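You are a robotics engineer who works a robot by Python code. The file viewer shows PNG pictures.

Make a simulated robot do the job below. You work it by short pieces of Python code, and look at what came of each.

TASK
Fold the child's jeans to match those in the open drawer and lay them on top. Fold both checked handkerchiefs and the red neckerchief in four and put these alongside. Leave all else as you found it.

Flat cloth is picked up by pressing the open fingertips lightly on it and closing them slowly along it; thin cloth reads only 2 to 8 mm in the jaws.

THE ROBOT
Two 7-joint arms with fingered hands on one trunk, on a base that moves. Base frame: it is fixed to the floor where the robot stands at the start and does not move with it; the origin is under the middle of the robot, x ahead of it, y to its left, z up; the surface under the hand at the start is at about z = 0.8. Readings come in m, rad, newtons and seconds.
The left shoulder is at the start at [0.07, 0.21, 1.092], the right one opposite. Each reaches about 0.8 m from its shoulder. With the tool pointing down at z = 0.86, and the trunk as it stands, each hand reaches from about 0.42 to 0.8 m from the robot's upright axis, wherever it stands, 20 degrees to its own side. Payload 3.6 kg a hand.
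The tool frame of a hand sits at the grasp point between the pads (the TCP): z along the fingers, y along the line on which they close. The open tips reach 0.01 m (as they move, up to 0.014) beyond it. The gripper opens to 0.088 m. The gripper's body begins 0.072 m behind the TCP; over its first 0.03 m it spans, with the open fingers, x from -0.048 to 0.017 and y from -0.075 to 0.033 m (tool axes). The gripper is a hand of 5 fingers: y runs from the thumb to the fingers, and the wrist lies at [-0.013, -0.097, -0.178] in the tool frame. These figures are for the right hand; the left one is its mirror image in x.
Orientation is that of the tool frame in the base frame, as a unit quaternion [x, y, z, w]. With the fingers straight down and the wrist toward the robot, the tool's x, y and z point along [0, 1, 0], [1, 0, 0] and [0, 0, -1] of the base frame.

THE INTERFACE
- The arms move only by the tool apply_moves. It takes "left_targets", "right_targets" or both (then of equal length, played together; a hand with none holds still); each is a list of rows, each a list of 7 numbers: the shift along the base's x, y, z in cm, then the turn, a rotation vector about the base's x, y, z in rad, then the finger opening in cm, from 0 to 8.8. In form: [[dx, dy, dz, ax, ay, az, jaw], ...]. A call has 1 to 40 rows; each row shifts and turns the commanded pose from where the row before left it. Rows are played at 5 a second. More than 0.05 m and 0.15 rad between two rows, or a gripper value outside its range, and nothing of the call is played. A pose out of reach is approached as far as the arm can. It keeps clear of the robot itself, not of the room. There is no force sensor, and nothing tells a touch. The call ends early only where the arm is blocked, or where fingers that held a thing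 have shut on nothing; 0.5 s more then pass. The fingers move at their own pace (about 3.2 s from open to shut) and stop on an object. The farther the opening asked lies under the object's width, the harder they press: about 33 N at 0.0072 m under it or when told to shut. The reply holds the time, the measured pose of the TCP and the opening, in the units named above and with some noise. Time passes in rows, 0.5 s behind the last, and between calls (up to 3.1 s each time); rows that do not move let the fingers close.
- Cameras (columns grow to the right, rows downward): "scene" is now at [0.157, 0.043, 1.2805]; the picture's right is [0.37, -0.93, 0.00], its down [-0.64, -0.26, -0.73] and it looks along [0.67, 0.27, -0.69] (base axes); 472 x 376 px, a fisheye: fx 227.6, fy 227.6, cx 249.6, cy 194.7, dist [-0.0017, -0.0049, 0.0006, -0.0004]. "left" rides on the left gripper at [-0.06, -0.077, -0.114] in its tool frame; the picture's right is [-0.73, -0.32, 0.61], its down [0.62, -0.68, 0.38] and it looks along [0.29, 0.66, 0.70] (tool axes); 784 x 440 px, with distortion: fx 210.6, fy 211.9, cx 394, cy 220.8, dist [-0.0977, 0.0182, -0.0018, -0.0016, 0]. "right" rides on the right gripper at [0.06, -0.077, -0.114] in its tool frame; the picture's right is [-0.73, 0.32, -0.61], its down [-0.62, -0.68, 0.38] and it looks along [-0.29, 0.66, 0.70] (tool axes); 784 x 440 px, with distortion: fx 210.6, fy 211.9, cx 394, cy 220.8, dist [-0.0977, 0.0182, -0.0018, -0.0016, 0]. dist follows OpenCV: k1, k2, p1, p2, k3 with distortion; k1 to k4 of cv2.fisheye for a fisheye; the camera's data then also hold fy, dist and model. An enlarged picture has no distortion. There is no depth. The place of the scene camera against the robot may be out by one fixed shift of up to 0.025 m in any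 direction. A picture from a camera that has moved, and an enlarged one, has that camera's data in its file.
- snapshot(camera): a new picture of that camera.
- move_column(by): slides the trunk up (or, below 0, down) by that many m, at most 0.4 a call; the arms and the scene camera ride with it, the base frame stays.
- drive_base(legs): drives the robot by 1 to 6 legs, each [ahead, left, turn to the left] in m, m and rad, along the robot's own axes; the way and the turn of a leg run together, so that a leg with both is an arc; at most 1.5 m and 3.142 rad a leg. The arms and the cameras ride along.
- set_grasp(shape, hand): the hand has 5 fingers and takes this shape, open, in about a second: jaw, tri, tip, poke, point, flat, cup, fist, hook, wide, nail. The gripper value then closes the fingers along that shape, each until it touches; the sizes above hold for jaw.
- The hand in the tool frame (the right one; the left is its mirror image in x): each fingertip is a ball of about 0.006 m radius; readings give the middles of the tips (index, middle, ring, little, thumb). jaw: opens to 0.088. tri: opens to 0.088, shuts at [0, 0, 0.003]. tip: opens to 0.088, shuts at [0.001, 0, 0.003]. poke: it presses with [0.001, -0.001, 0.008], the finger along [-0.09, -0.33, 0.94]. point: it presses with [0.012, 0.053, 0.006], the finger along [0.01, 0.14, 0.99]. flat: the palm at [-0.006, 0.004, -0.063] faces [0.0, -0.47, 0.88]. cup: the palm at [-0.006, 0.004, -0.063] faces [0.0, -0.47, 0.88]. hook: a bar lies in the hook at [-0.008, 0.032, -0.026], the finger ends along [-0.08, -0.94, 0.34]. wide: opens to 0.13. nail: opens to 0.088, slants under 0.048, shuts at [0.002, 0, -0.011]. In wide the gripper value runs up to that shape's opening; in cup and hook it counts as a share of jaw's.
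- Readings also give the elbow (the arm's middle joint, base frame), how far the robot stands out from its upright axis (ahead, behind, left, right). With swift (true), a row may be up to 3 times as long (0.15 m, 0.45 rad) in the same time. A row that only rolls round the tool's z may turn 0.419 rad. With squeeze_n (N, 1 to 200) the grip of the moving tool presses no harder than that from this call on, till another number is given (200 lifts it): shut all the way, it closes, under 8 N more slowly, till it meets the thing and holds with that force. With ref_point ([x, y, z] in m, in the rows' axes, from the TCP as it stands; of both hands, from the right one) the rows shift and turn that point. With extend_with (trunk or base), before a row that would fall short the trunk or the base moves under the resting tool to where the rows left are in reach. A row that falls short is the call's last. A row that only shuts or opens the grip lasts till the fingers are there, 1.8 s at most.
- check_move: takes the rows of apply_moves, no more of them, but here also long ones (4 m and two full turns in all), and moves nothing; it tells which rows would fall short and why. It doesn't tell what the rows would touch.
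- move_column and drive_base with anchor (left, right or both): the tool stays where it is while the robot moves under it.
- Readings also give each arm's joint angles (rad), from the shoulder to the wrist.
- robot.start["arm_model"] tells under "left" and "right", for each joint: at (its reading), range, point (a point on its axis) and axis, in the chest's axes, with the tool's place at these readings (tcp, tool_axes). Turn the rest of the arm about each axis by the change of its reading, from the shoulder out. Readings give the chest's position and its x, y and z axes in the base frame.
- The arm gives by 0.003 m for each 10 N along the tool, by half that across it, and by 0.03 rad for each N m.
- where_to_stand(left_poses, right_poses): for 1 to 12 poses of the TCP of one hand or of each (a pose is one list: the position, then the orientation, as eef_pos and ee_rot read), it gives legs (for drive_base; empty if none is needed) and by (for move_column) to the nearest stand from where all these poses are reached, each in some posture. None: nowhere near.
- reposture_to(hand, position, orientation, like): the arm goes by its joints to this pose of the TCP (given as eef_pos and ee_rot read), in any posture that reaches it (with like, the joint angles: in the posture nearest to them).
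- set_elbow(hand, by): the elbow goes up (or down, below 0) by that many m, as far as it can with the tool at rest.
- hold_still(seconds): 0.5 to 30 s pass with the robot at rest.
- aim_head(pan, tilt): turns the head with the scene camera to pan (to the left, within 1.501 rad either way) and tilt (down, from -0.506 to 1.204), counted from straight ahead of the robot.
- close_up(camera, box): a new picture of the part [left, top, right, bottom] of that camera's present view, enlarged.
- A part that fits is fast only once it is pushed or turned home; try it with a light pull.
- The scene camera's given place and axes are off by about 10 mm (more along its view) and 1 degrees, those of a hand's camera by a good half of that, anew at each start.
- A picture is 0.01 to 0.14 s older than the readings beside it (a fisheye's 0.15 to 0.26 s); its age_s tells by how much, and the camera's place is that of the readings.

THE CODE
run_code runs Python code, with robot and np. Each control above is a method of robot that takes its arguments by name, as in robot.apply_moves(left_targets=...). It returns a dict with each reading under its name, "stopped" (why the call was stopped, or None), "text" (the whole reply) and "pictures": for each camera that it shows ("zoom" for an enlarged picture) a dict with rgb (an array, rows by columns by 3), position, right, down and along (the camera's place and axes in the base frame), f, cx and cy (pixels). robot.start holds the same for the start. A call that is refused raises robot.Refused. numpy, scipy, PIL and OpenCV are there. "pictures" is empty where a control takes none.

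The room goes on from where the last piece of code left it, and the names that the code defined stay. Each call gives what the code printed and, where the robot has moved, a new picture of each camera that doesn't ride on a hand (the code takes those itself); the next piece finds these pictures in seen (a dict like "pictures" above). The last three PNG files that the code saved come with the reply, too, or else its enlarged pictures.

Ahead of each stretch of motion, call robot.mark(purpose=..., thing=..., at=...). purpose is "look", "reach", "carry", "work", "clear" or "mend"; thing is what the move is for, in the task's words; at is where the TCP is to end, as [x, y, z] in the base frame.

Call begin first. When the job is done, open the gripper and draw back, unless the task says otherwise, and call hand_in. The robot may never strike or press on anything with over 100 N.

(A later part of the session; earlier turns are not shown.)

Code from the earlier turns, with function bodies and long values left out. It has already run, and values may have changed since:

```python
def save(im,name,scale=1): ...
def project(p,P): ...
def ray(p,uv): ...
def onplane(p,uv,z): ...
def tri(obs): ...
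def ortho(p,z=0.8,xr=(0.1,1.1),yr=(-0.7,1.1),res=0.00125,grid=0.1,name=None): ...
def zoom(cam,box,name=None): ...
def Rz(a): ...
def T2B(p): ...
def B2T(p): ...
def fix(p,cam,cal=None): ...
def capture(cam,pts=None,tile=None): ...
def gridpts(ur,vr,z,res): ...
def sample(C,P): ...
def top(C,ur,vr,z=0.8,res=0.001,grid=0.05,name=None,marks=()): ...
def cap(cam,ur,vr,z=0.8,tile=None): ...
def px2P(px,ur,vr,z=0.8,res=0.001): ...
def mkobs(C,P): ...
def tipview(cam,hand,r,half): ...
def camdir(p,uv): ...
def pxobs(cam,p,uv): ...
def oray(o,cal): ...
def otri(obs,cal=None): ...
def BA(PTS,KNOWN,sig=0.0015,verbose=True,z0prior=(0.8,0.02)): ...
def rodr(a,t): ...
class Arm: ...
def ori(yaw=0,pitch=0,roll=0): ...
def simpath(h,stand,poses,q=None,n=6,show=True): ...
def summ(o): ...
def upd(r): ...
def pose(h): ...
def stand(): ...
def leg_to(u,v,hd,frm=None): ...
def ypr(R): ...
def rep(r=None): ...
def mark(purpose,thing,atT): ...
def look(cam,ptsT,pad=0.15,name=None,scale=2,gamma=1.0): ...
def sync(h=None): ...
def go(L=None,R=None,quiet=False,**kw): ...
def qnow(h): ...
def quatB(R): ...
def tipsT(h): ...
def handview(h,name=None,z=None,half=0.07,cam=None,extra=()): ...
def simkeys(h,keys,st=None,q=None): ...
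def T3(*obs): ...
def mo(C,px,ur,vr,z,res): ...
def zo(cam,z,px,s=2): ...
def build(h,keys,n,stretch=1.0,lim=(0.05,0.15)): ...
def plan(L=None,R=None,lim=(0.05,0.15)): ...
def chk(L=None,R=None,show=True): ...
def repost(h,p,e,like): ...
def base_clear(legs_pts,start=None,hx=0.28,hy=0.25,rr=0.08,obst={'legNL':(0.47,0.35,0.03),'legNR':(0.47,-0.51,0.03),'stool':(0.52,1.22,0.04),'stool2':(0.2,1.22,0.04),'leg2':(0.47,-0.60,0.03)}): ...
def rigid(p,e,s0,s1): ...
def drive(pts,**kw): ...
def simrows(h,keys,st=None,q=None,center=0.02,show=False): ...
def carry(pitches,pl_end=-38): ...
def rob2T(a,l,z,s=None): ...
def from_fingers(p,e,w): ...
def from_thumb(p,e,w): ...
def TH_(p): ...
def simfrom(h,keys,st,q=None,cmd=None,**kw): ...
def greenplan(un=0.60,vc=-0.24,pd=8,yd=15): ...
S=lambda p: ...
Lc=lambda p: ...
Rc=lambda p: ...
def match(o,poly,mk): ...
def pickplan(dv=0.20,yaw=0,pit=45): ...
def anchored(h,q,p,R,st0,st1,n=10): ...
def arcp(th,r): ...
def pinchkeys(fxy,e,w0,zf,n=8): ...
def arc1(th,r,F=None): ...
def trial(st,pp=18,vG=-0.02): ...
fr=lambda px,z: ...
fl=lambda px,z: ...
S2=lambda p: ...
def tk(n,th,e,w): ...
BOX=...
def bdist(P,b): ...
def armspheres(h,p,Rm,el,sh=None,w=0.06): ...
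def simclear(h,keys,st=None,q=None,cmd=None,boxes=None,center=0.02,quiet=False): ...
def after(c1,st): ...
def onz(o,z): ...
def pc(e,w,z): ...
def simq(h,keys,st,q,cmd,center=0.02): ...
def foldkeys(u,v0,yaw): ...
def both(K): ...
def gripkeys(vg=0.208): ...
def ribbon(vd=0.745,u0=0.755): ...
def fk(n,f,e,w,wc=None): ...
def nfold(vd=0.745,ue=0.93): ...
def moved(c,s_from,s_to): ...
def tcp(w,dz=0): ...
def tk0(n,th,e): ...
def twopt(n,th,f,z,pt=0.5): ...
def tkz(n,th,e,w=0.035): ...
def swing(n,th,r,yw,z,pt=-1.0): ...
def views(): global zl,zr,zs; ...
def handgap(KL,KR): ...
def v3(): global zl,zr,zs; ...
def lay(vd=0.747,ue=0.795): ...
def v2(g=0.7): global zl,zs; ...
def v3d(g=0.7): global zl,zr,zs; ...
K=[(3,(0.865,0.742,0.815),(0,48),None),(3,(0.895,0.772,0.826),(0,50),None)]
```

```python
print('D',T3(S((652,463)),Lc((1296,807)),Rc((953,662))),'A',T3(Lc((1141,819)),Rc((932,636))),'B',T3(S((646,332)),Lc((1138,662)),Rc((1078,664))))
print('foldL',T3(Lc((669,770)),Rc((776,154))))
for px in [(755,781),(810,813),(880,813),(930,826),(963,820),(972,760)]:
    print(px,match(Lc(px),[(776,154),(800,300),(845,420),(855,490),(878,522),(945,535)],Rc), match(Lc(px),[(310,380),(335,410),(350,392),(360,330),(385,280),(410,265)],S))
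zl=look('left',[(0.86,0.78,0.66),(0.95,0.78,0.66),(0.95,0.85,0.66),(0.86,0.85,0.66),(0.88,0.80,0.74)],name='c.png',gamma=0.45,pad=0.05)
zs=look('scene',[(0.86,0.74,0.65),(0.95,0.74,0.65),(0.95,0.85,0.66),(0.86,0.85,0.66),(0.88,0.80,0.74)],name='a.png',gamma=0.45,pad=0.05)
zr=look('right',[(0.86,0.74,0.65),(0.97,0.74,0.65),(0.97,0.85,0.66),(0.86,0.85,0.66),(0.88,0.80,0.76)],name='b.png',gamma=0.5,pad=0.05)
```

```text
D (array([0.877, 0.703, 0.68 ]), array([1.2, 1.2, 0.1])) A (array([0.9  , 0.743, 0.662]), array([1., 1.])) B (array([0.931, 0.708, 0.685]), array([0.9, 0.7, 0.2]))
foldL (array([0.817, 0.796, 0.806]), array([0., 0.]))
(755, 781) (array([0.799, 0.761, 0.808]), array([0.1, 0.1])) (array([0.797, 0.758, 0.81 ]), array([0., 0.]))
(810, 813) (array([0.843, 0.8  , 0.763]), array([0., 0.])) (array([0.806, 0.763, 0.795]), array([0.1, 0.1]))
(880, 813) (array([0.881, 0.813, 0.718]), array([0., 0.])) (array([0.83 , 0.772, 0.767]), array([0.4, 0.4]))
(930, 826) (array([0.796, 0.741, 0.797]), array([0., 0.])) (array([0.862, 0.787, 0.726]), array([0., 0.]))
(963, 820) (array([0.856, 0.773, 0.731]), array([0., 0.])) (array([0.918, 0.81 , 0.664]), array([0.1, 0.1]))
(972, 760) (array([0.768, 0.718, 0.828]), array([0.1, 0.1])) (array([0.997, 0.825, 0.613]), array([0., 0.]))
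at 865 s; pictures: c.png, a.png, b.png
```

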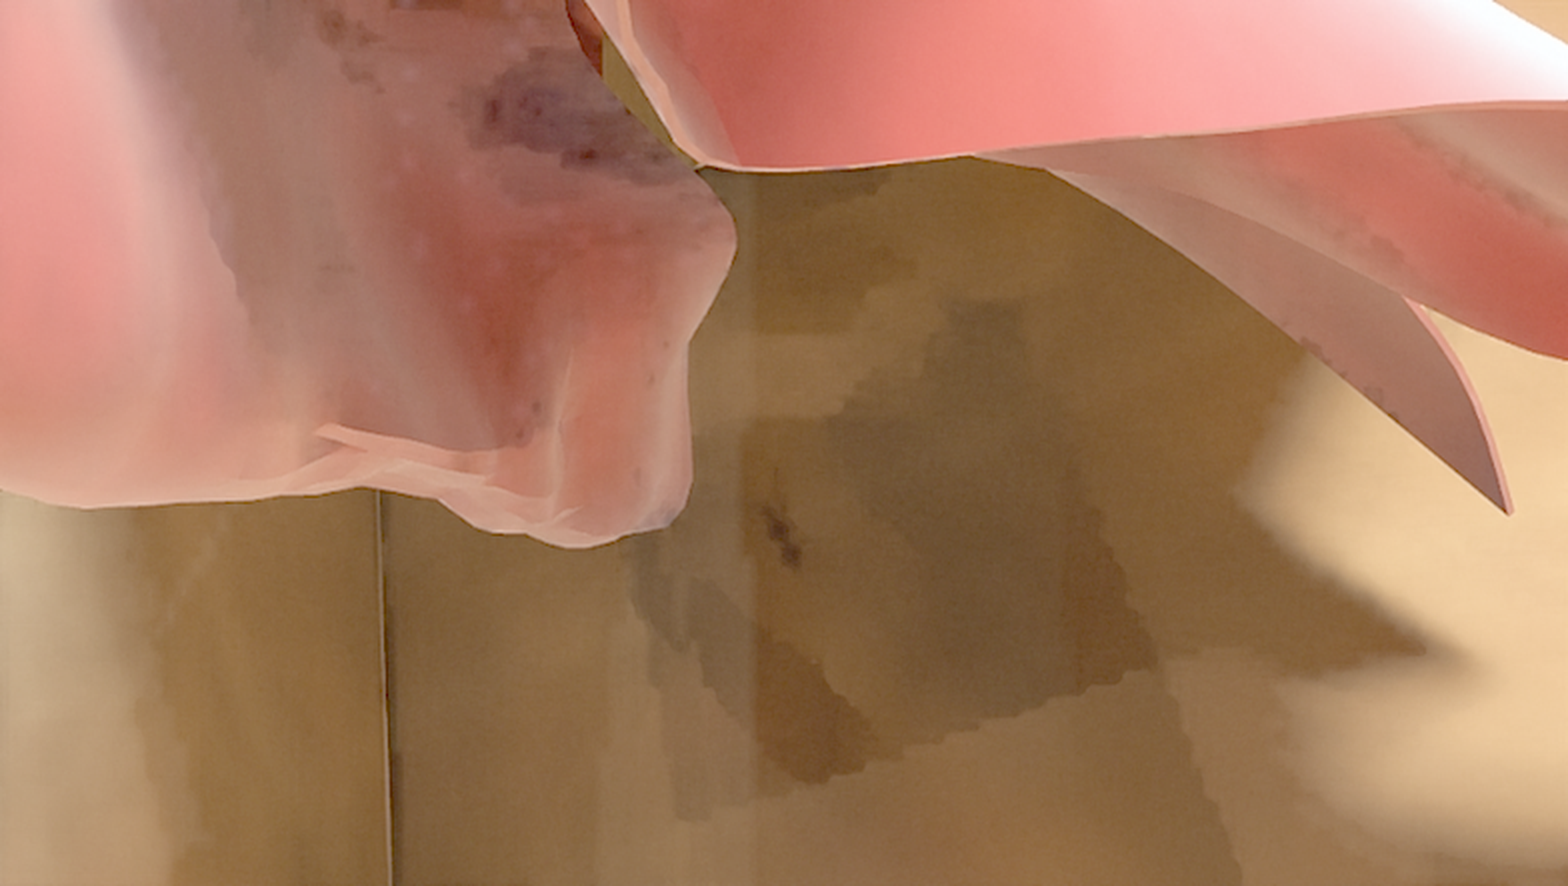

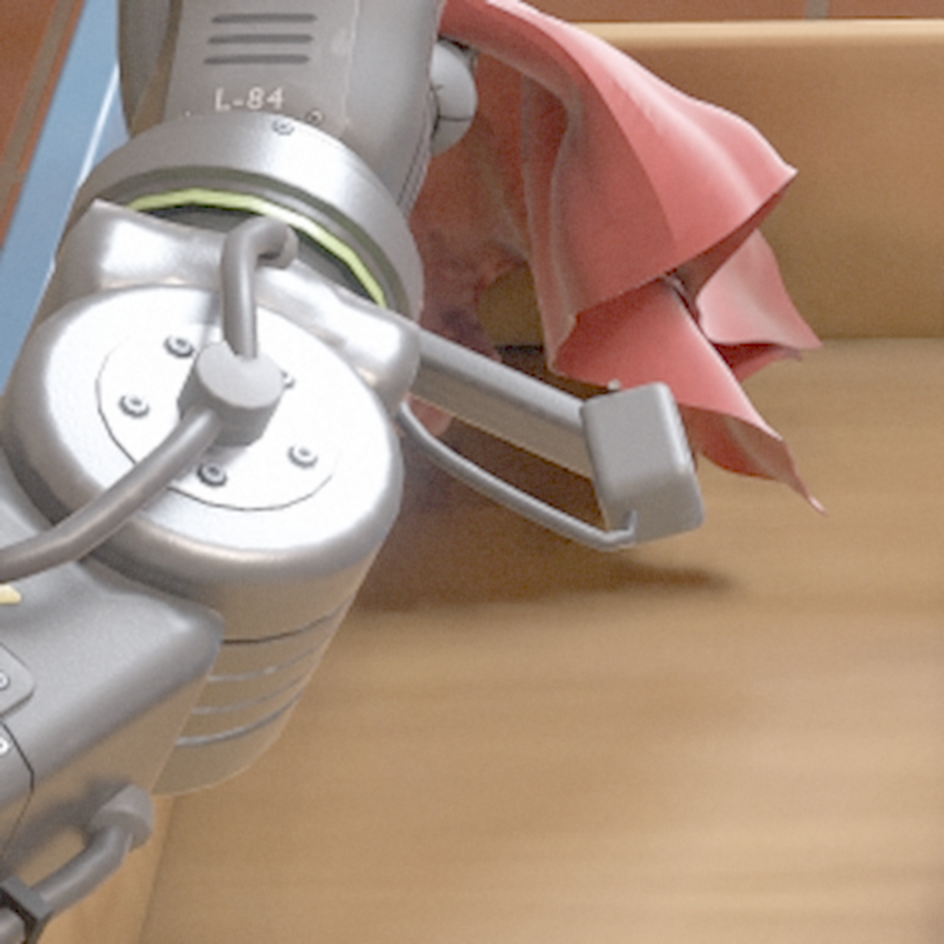

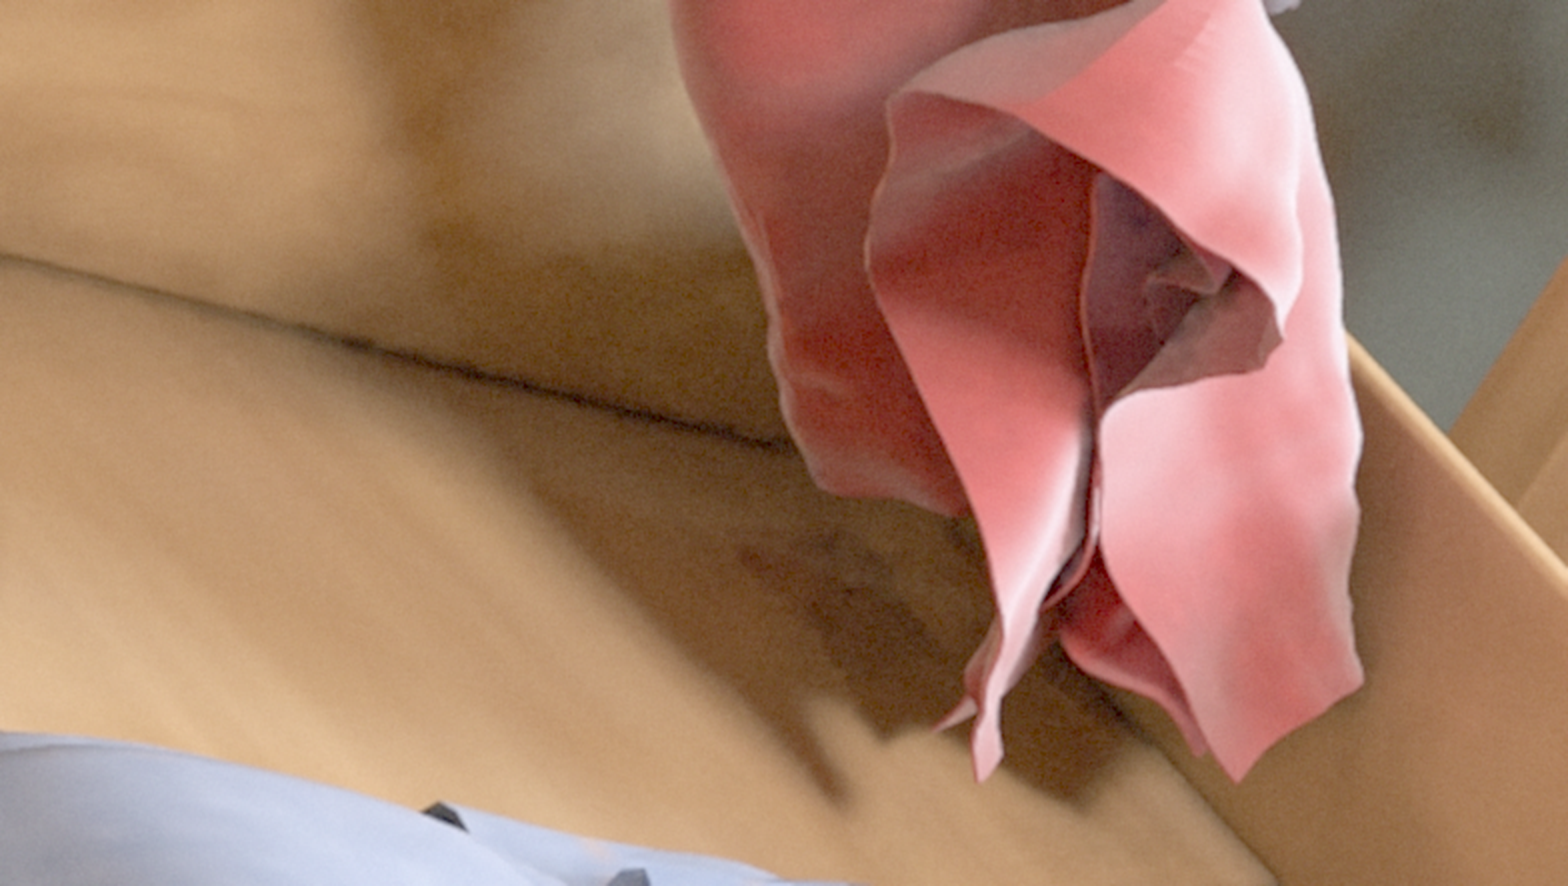

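```python
K=[(1,(0.911,0.772,0.828),(0,51),None),(1,(0.872,0.763,0.803),(0,51),None),(1,(0.839,0.755,0.770),(0,50),None),(1,(0.815,0.750,0.740),(0,48),None)]
a,P=plan(L=K); print(np.round(a['left_targets'],2))
simclear('left',K,boxes=BOX)
if chk(L=K):
    mark('carry','red neckerchief',(0.785,0.745,0.678))
    go(L=K); v3d()
    zl=look('left',[(0.78,0.66,0.65),(0.96,0.66,0.65),(0.96,0.84,0.65),(0.78,0.84,0.65),(0.78,0.78,0.74)],name='c.png',gamma=0.45,pad=0.05)
```

```text
[[ 1.51  0.52  0.2   0.01 -0.02  0.    0.  ]
 [-3.4  -2.12 -2.5   0.    0.    0.    0.  ]
 [-2.86 -1.83 -3.3  -0.01  0.02  0.    0.  ]
 [-2.11 -1.25 -3.   -0.01  0.03  0.    0.  ]]
left [ 0.14  0.58 -0.11  1.15] err 0.000 margin 0.66 j4 q6 -0.67..-0.48 q [ 0.66  0.41 -1.16  1.02 -1.14 -0.67  2.17] el [0.39 0.89 0.92] {'near': (np.float64(0.045), 'fore', 3), 'front': (np.float64(0.035), 'fore', 3), 'jeans': (0.041, 'cam', 3)}
check (4 rows): every row is in reach
left dev mm [-1.5  0.5  0.2] deg [0. 0. 0.]
left [0.8135 0.7505 0.7402] [-0.  48.   0.1] w 0.0 q [ 0.68  0.43 -1.21  1.06 -1.1  -0.7   2.15] elbow [0.39 0.9  0.93]
right [0.5925 0.2621 0.9454] [22.2 32.  -0.1] w 0.0497 q [ 0.94  1.73 -1.38  2.25 -0.34 -0.17  1.77] elbow [0.19 0.06 1.16]
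stand [ 0.135  0.583 -0.115  1.146] t 866.8
at 867 s; pictures: scene, a.png, b.png, c.png
```

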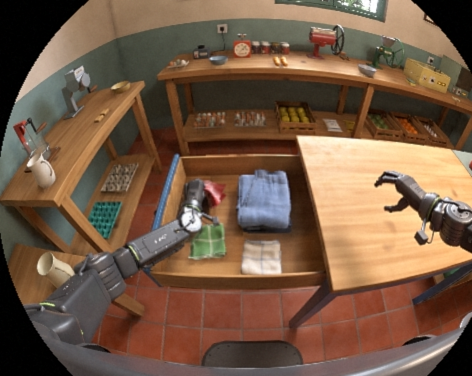

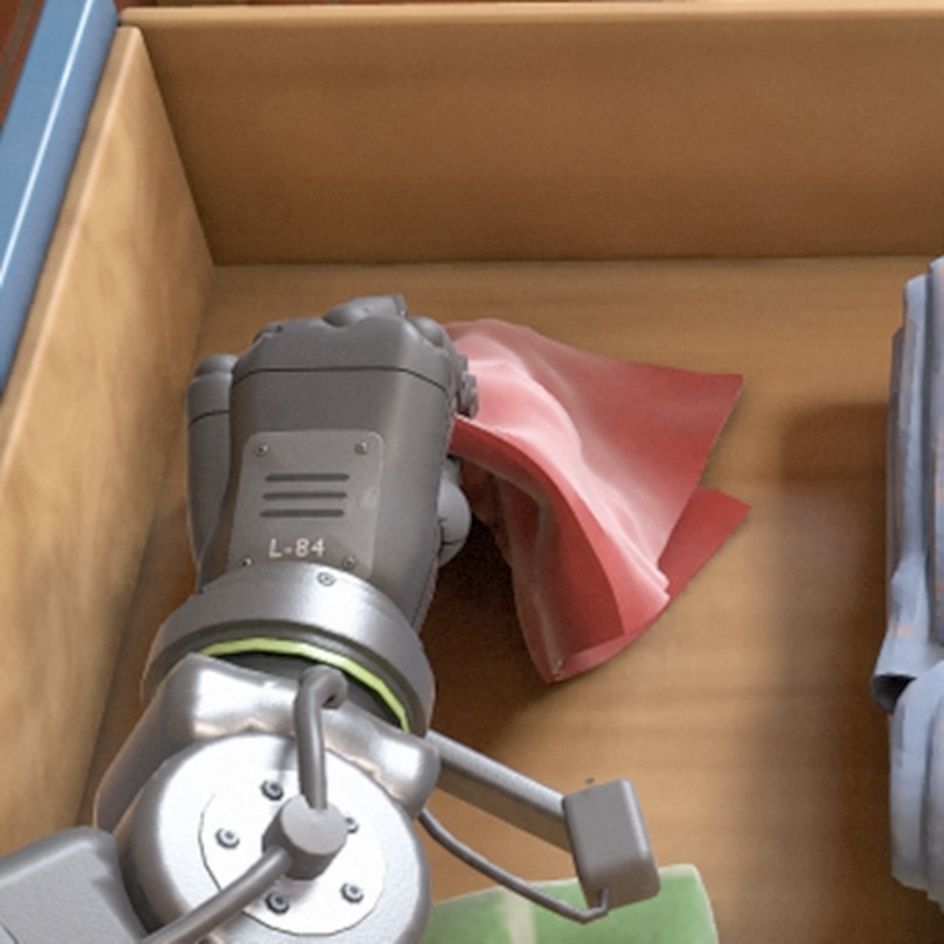

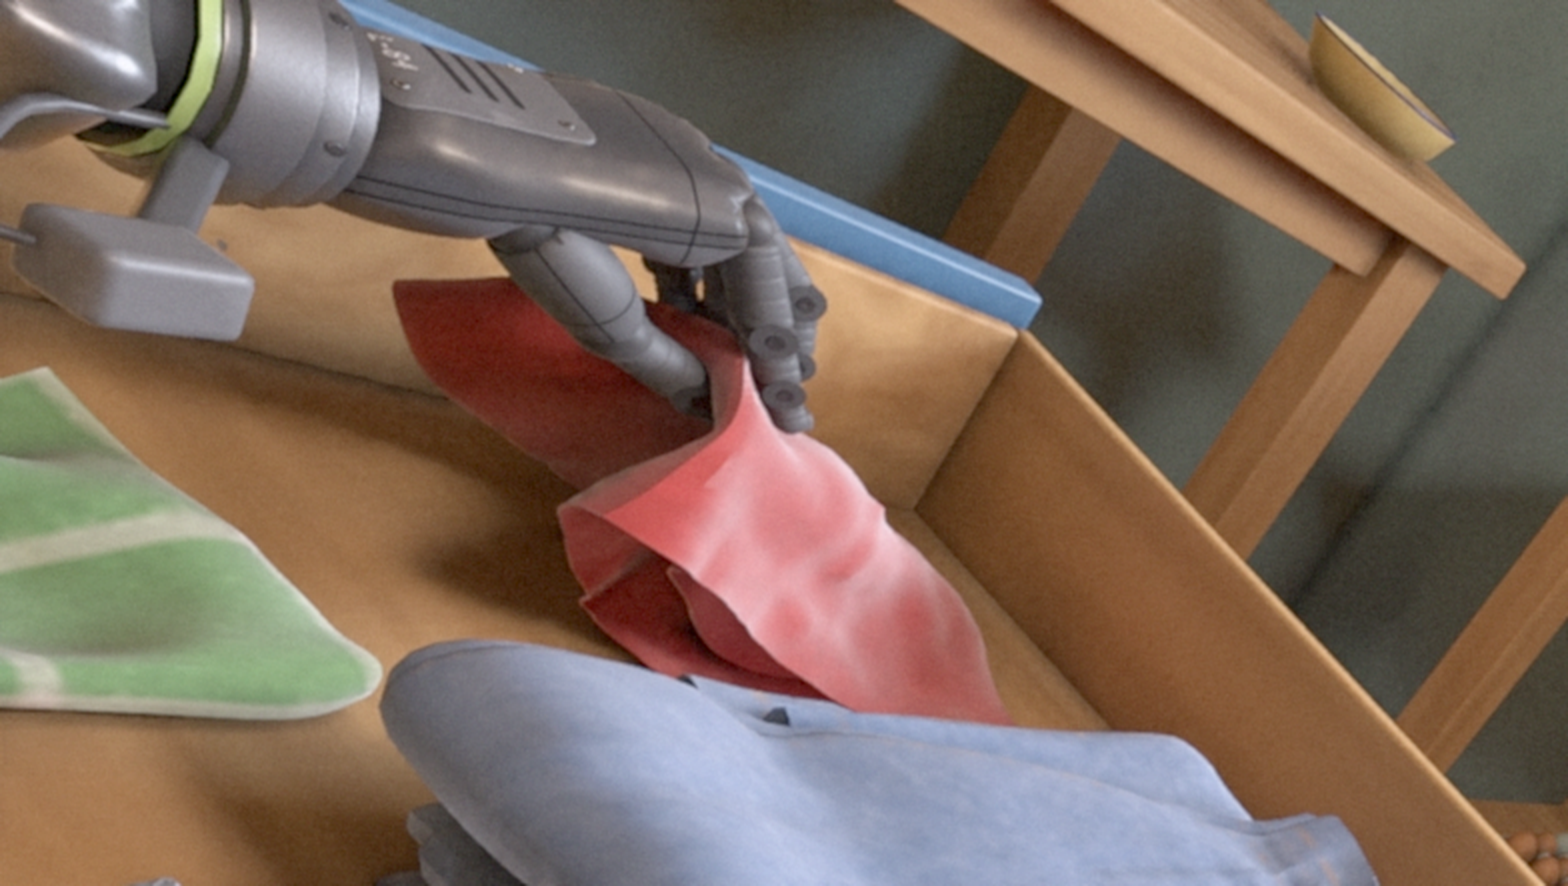

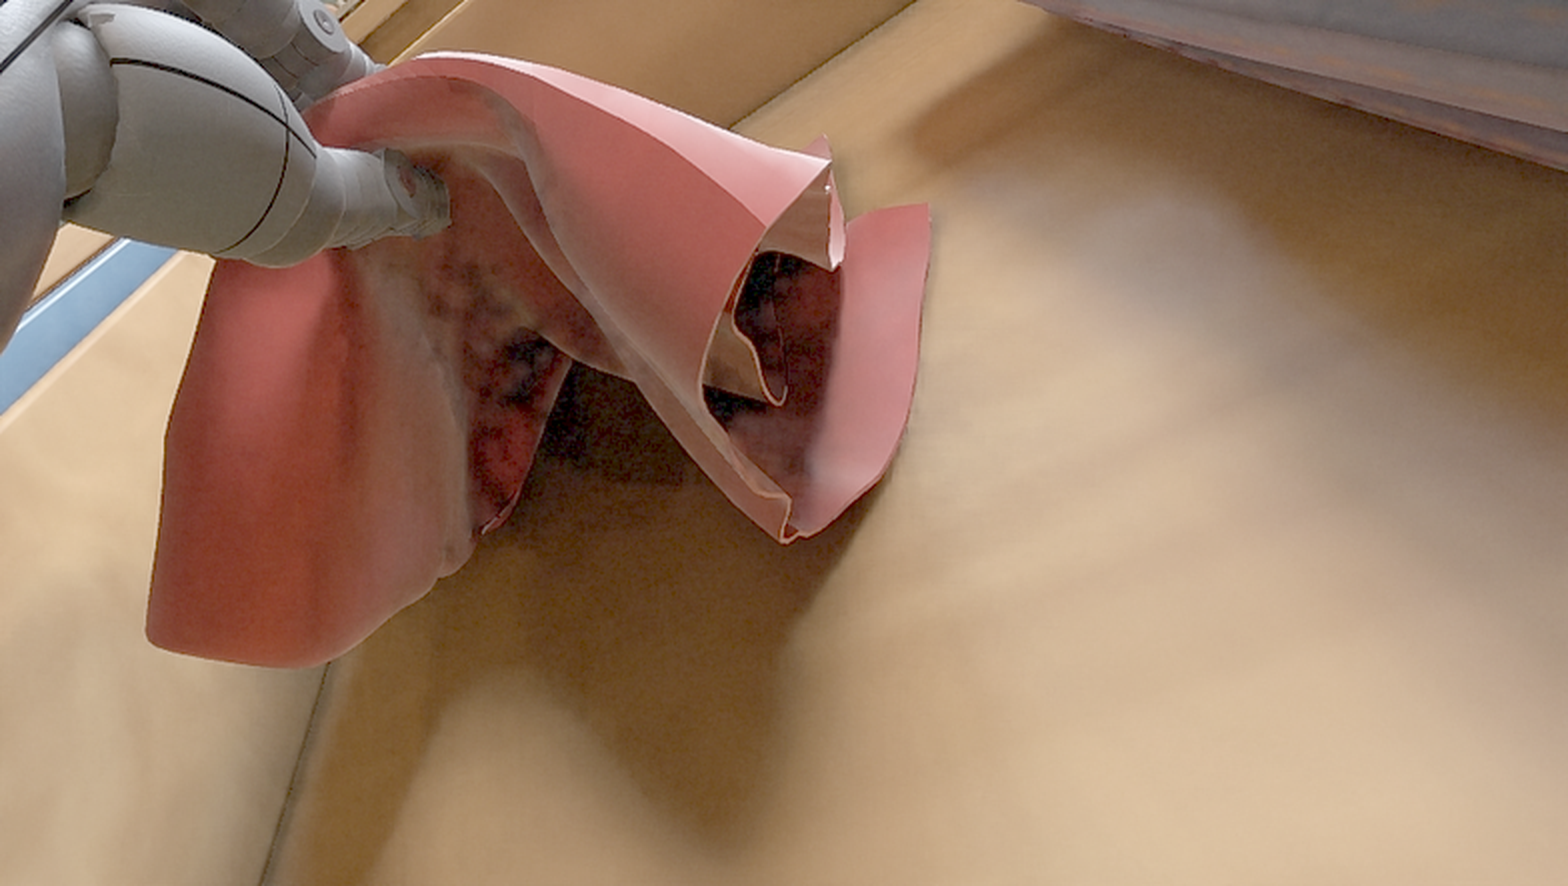

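```python
for px in [(440,578),(470,555),(485,533),(515,505),(545,425),(572,360)]: print(px,onz(Lc(px),0.648))
print('D',onz(Lc((928,203)),0.648),'B',onz(S((742,375)),0.652),'far',onz(S((490,320)),0.665))
print('foldL',T3(Lc((150,640)),Rc((393,282))),'foldR',T3(Lc((700,395)),Rc((560,508))))
zl=look('left',[(0.83,0.76,0.65),(0.93,0.74,0.65),(0.93,0.83,0.65),(0.83,0.83,0.65),(0.86,0.78,0.69)],name='c.png',gamma=0.35,pad=0.05)
```

```text
(440, 578) [0.829 0.822 0.648]
(470, 555) [0.831 0.812 0.648]
(485, 533) [0.836 0.808 0.648]
(515, 505) [0.839 0.798 0.648]
(545, 425) [0.862 0.789 0.648]
(572, 360) [0.884 0.779 0.648]
D [0.861 0.675 0.648] B [0.913 0.682 0.652] far [0.926 0.762 0.665]
foldL (array([0.759, 0.811, 0.712]), array([0.4, 0.4])) foldR (array([0.756, 0.716, 0.706]), array([0.7, 0.7]))
at 867 s; pictures: c.png
```

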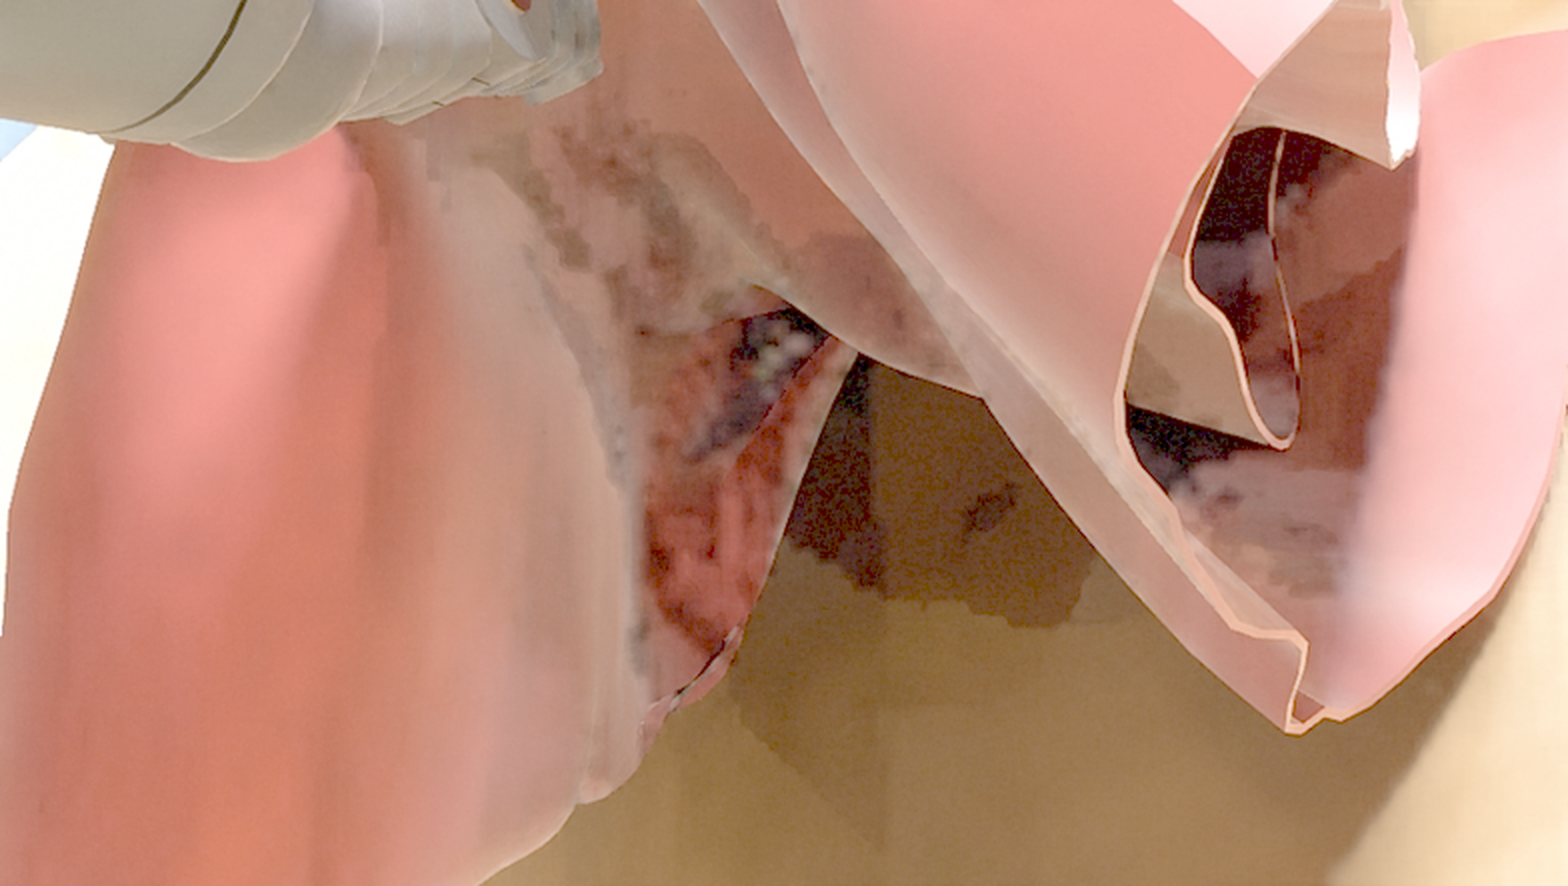

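```python
K=[(3,(0.795,0.742,0.718),(0,47),None),(3,(0.783,0.736,0.697),(0,43),None)]
simclear('left',K,boxes=BOX)
if chk(L=K):
    go(L=K); v3d()
    zl=look('left',[(0.75,0.66,0.65),(0.94,0.66,0.65),(0.94,0.84,0.65),(0.75,0.84,0.65),(0.76,0.76,0.71)],name='c.png',gamma=0.4,pad=0.05)
```

```text
left [ 0.14  0.58 -0.11  1.15] err 0.000 margin 0.69 j6 q6 -0.72..-0.69 q [ 0.62  0.39 -1.21  1.03 -1.07 -0.69  2.12] el [0.38 0.88 0.91] {'near': (np.float64(0.017), 'fore', 5), 'front': (np.float64(0.028), 'fore', 3), 'jeans': (0.033, 'cam', 5)}
check (6 rows): every row is in reach
left dev mm [-1.4  0.   0.5] deg [-0.2 -0.2  0.1]
left [0.7816 0.736  0.6975] [ 0.3 43.2 -0.3] w 0.0 q [ 0.61  0.41 -1.21  1.07 -1.06 -0.71  2.11] elbow [0.38 0.89 0.91]
right [0.5925 0.262  0.9453] [22.2 32.  -0.1] w 0.0497 q [ 0.94  1.73 -1.38  2.25 -0.34 -0.18  1.77] elbow [0.19 0.06 1.16]
stand [ 0.135  0.583 -0.115  1.146] t 868.5
at 869 s; pictures: scene, a.png, b.png, c.png
```

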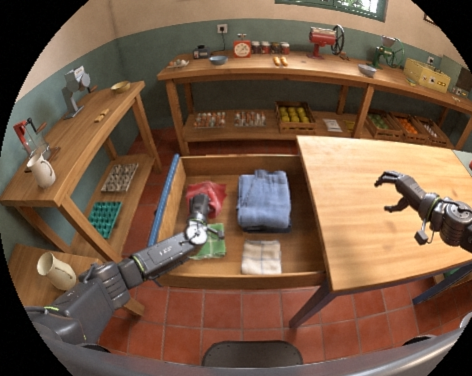

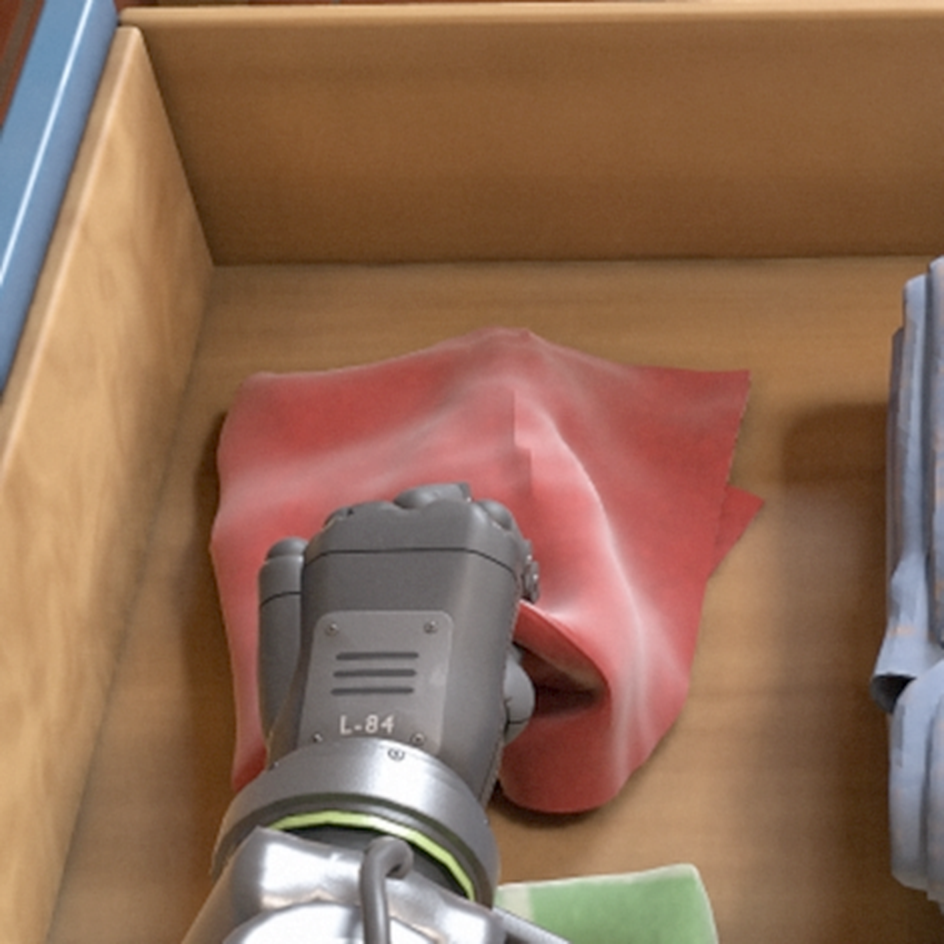

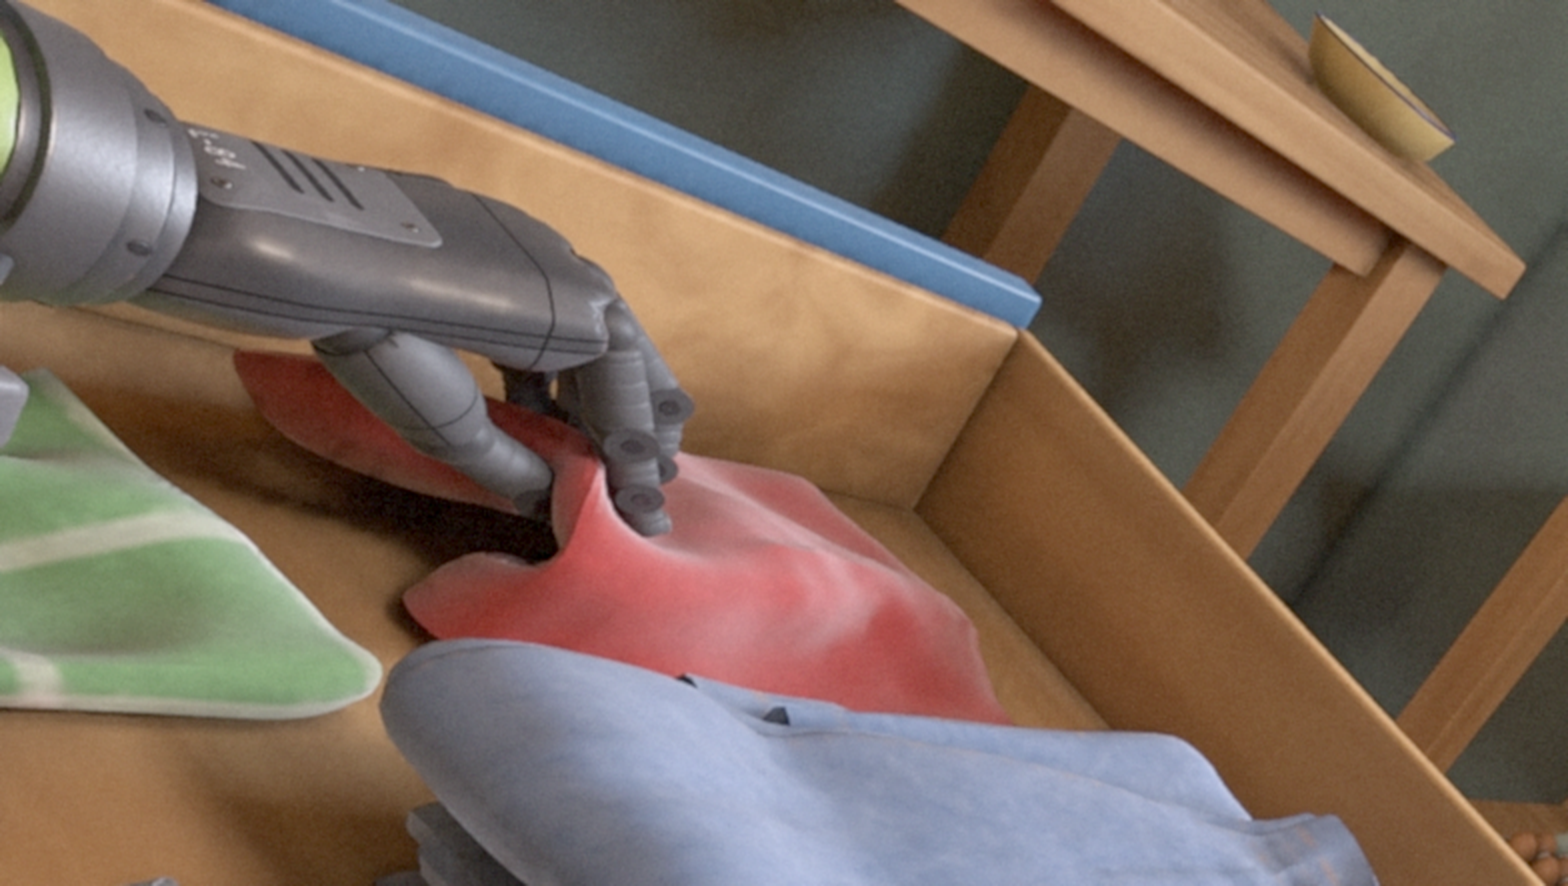

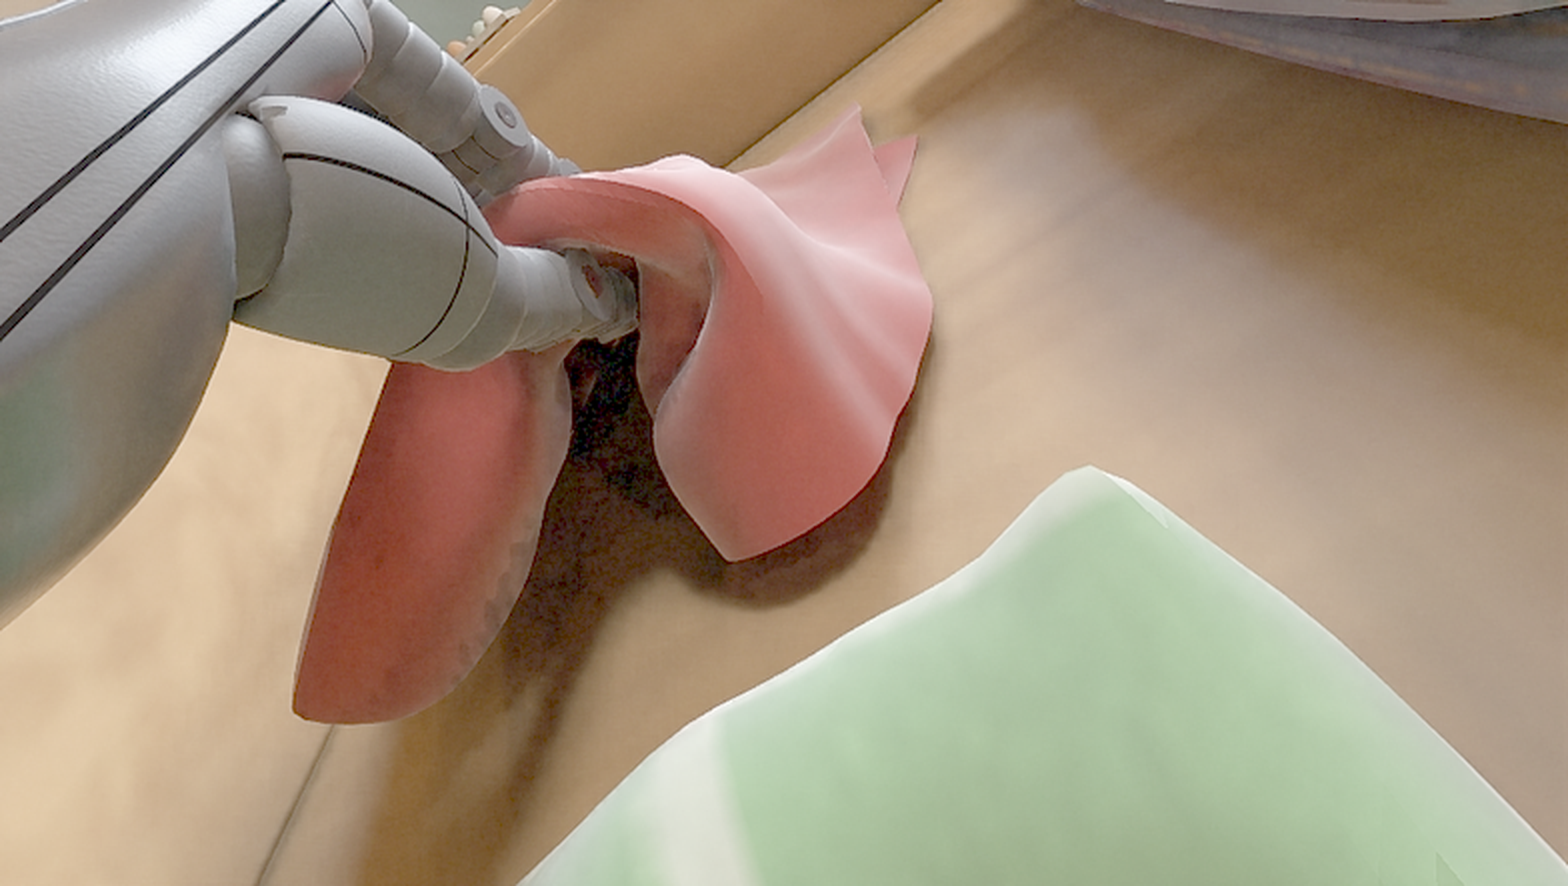

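```python
s0=stand()
KA=[(3,(0.80,0.742,0.76),(0,46),None),(3,(0.85,0.745,0.87),(-4,50),None),(3,(0.90,0.745,0.945),(-8,54),None)]
qa,ca=simclear('left',KA,boxes=BOX); chk(L=KA)
def rim(ue=1.01,vd=0.745):
    return [(4,(ue,vd,0.94),(-12,56),None),(3,(ue-0.012,vd,0.875),(-12,54),None),(3,(0.95,vd,0.825),(-8,52),None),(3,(0.90,vd,0.775),(-3,50),None),(3,(0.86,vd,0.73),(0,46),None),(3,(0.83,vd,0.695),(0,41),None),(3,(0.795,vd,0.68),(0,36),None)]
for st in [(0.135,0.585,-15),(0.15,0.61,-15),(0.16,0.62,-12),(0.17,0.64,-12),(0.18,0.65,-10),(0.205,0.655,-7),(0.17,0.66,-18)]:
    st=st+(1.146,)
    print(base_clear([st[:3]])[1])
    simclear('left',rim(),st=st,q=qa,cmd=ca,boxes=BOX)
```

```text
left [ 0.14  0.58 -0.11  1.15] err 0.000 margin 0.70 j6 q6 -0.71..-0.43 q [ 0.99  0.51 -1.11  1.18 -0.7  -0.43  1.76] el [0.44 0.92 1.  ] {'near': (np.float64(0.027), 'fore', 0), 'front': (np.float64(0.032), 'fore', 0), 'jeans': (0.035, 'cam', 0)}
check (9 rows): every row is in reach
{'legNL': 0.039, 'legNR': 0.788, 'stool': 0.383, 'stool2': 0.34, 'leg2': 0.877}
left [  0.14   0.58 -15.     1.15] err 0.011 margin 0.00 j7 q6 -0.75..-0.18 q [ 0.49  0.71 -1.12  1.23 -0.81 -0.75  2.05] el [0.43 0.91 0.93] {'near': (np.float64(0.041), 'fore', 21), 'front': (np.float64(0.025), 'fore', 21), 'jeans': (0.024, 'cam', 18)}
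{'legNL': 0.039, 'legNR': 0.81, 'stool': 0.382, 'stool2': 0.312, 'leg2': 0.899}
left [  0.15   0.61 -15.     1.15] err 0.000 margin 0.10 j7 q6 -0.63..-0.20 q [ 0.25  0.54 -0.67  1.29 -0.92 -0.63  1.76] el [0.39 0.91 0.89] {'near': (np.float64(0.021), 'fore', 21), 'front': (np.float64(0.012), 'fore', 21), 'jeans': (0.024, 'cam', 18)}
{'legNL': 0.039, 'legNR': 0.823, 'stool': 0.372, 'stool2': 0.305, 'leg2': 0.912}
left [  0.16   0.62 -12.     1.15] err 0.000 margin 0.18 j7 q6 -0.64..-0.21 q [ 0.28  0.48 -0.71  1.28 -0.93 -0.64  1.72] el [0.39 0.91 0.88] {'near': (np.float64(0.019), 'fore', 21), 'front': (np.float64(0.009), 'fore', 21), 'jeans': (0.024, 'cam', 18)}
{'legNL': 0.039, 'legNR': 0.823, 'stool': 0.351, 'stool2': 0.284, 'leg2': 0.912}
left [  0.17   0.64 -12.     1.15] err 0.000 margin 0.46 j7 q6 -0.72..-0.27 q [ 0.31  0.48 -0.81  1.31 -0.9  -0.72  1.74] el [0.41 0.93 0.89] {'near': (np.float64(0.023), 'fore', 21), 'front': (np.float64(0.006), 'fore', 21), 'jeans': (0.024, 'cam', 18)}
{'legNL': 0.039, 'legNR': 0.823, 'stool': 0.332, 'stool2': 0.275, 'leg2': 0.912}
left [  0.18   0.65 -10.     1.15] err 0.000 margin 0.56 j7 q6 -0.76..-0.30 q [ 0.34  0.46 -0.88  1.31 -0.9  -0.76  1.74] el [0.41 0.94 0.88] {'near': (np.float64(0.024), 'fore', 21), 'front': (np.float64(0.004), 'fore', 21), 'jeans': (0.024, 'cam', 18)}
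{'legNL': 0.031, 'legNR': 0.824, 'stool': 0.311, 'stool2': 0.27, 'leg2': 0.913}
left [ 0.2   0.66 -7.    1.15] err 0.000 margin 0.59 j6 q6 -0.82..-0.36 q [ 0.36  0.45 -0.99  1.35 -0.88 -0.82  1.75] el [0.43 0.95 0.88] {'near': (np.float64(0.026), 'fore', 21), 'front': (np.float64(0.002), 'fore', 21), 'jeans': (0.024, 'cam', 18)}
{'legNL': 0.04, 'legNR': 0.823, 'stool': 0.351, 'stool2': 0.252, 'leg2': 0.912}
left [  0.17   0.66 -18.     1.15] err 0.000 margin 0.54 j6 q6 -0.87..-0.38 q [ 0.31  0.6  -0.91  1.38 -0.83 -0.87  1.84] el [0.44 0.95 0.9 ] {'near': (np.float64(0.035), 'fore', 21), 'front': (np.float64(0.005), 'fore', 21), 'jeans': (0.024, 'cam', 18)}
at 869 s; pictures: scene
```

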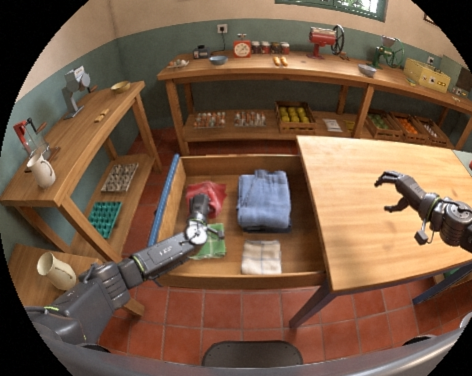

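```python
mark('mend','red neckerchief',(1.01,0.745,0.94))
go(L=KA,quiet=True)
drive([(0.17,0.64,-12)],anchor='left')
KB=[(4,(1.012,0.745,0.94),(-12,56),None)]
simclear('left',rim(1.012),boxes=BOX); print(chk(L=rim(1.012)))
v3d()
```

```text
{'legNL': 0.039, 'legNR': 0.823, 'stool': 0.351, 'stool2': 0.284, 'leg2': 0.912}
left [0.8981 0.7475 0.9453] [-7.9 53.7 -0.1] w 0.0 q [ 0.85  0.82 -1.09  1.62 -0.56 -0.76  1.68] elbow [0.5  1.   1.01]
right [0.5519 0.2336 0.9458] [10.5 32.1 -0.1] w 0.0497 q [ 0.94  1.73 -1.38  2.25 -0.34 -0.18  1.77] elbow [0.12 0.12 1.16]
stand [  0.168   0.642 -11.86    1.146] t 873.6
left [  0.17   0.64 -11.86   1.15] err 0.000 margin 0.37 j7 q6 -0.71..-0.26 q [ 0.3   0.46 -0.78  1.29 -0.91 -0.71  1.73] el [0.4  0.93 0.88] {'near': (np.float64(0.022), 'fore', 21), 'front': (np.float64(0.005), 'fore', 21), 'jeans': (0.024, 'cam', 18)}
check (22 rows): every row is in reach
True
at 875 s; pictures: scene, a.png, b.png, c.png
```

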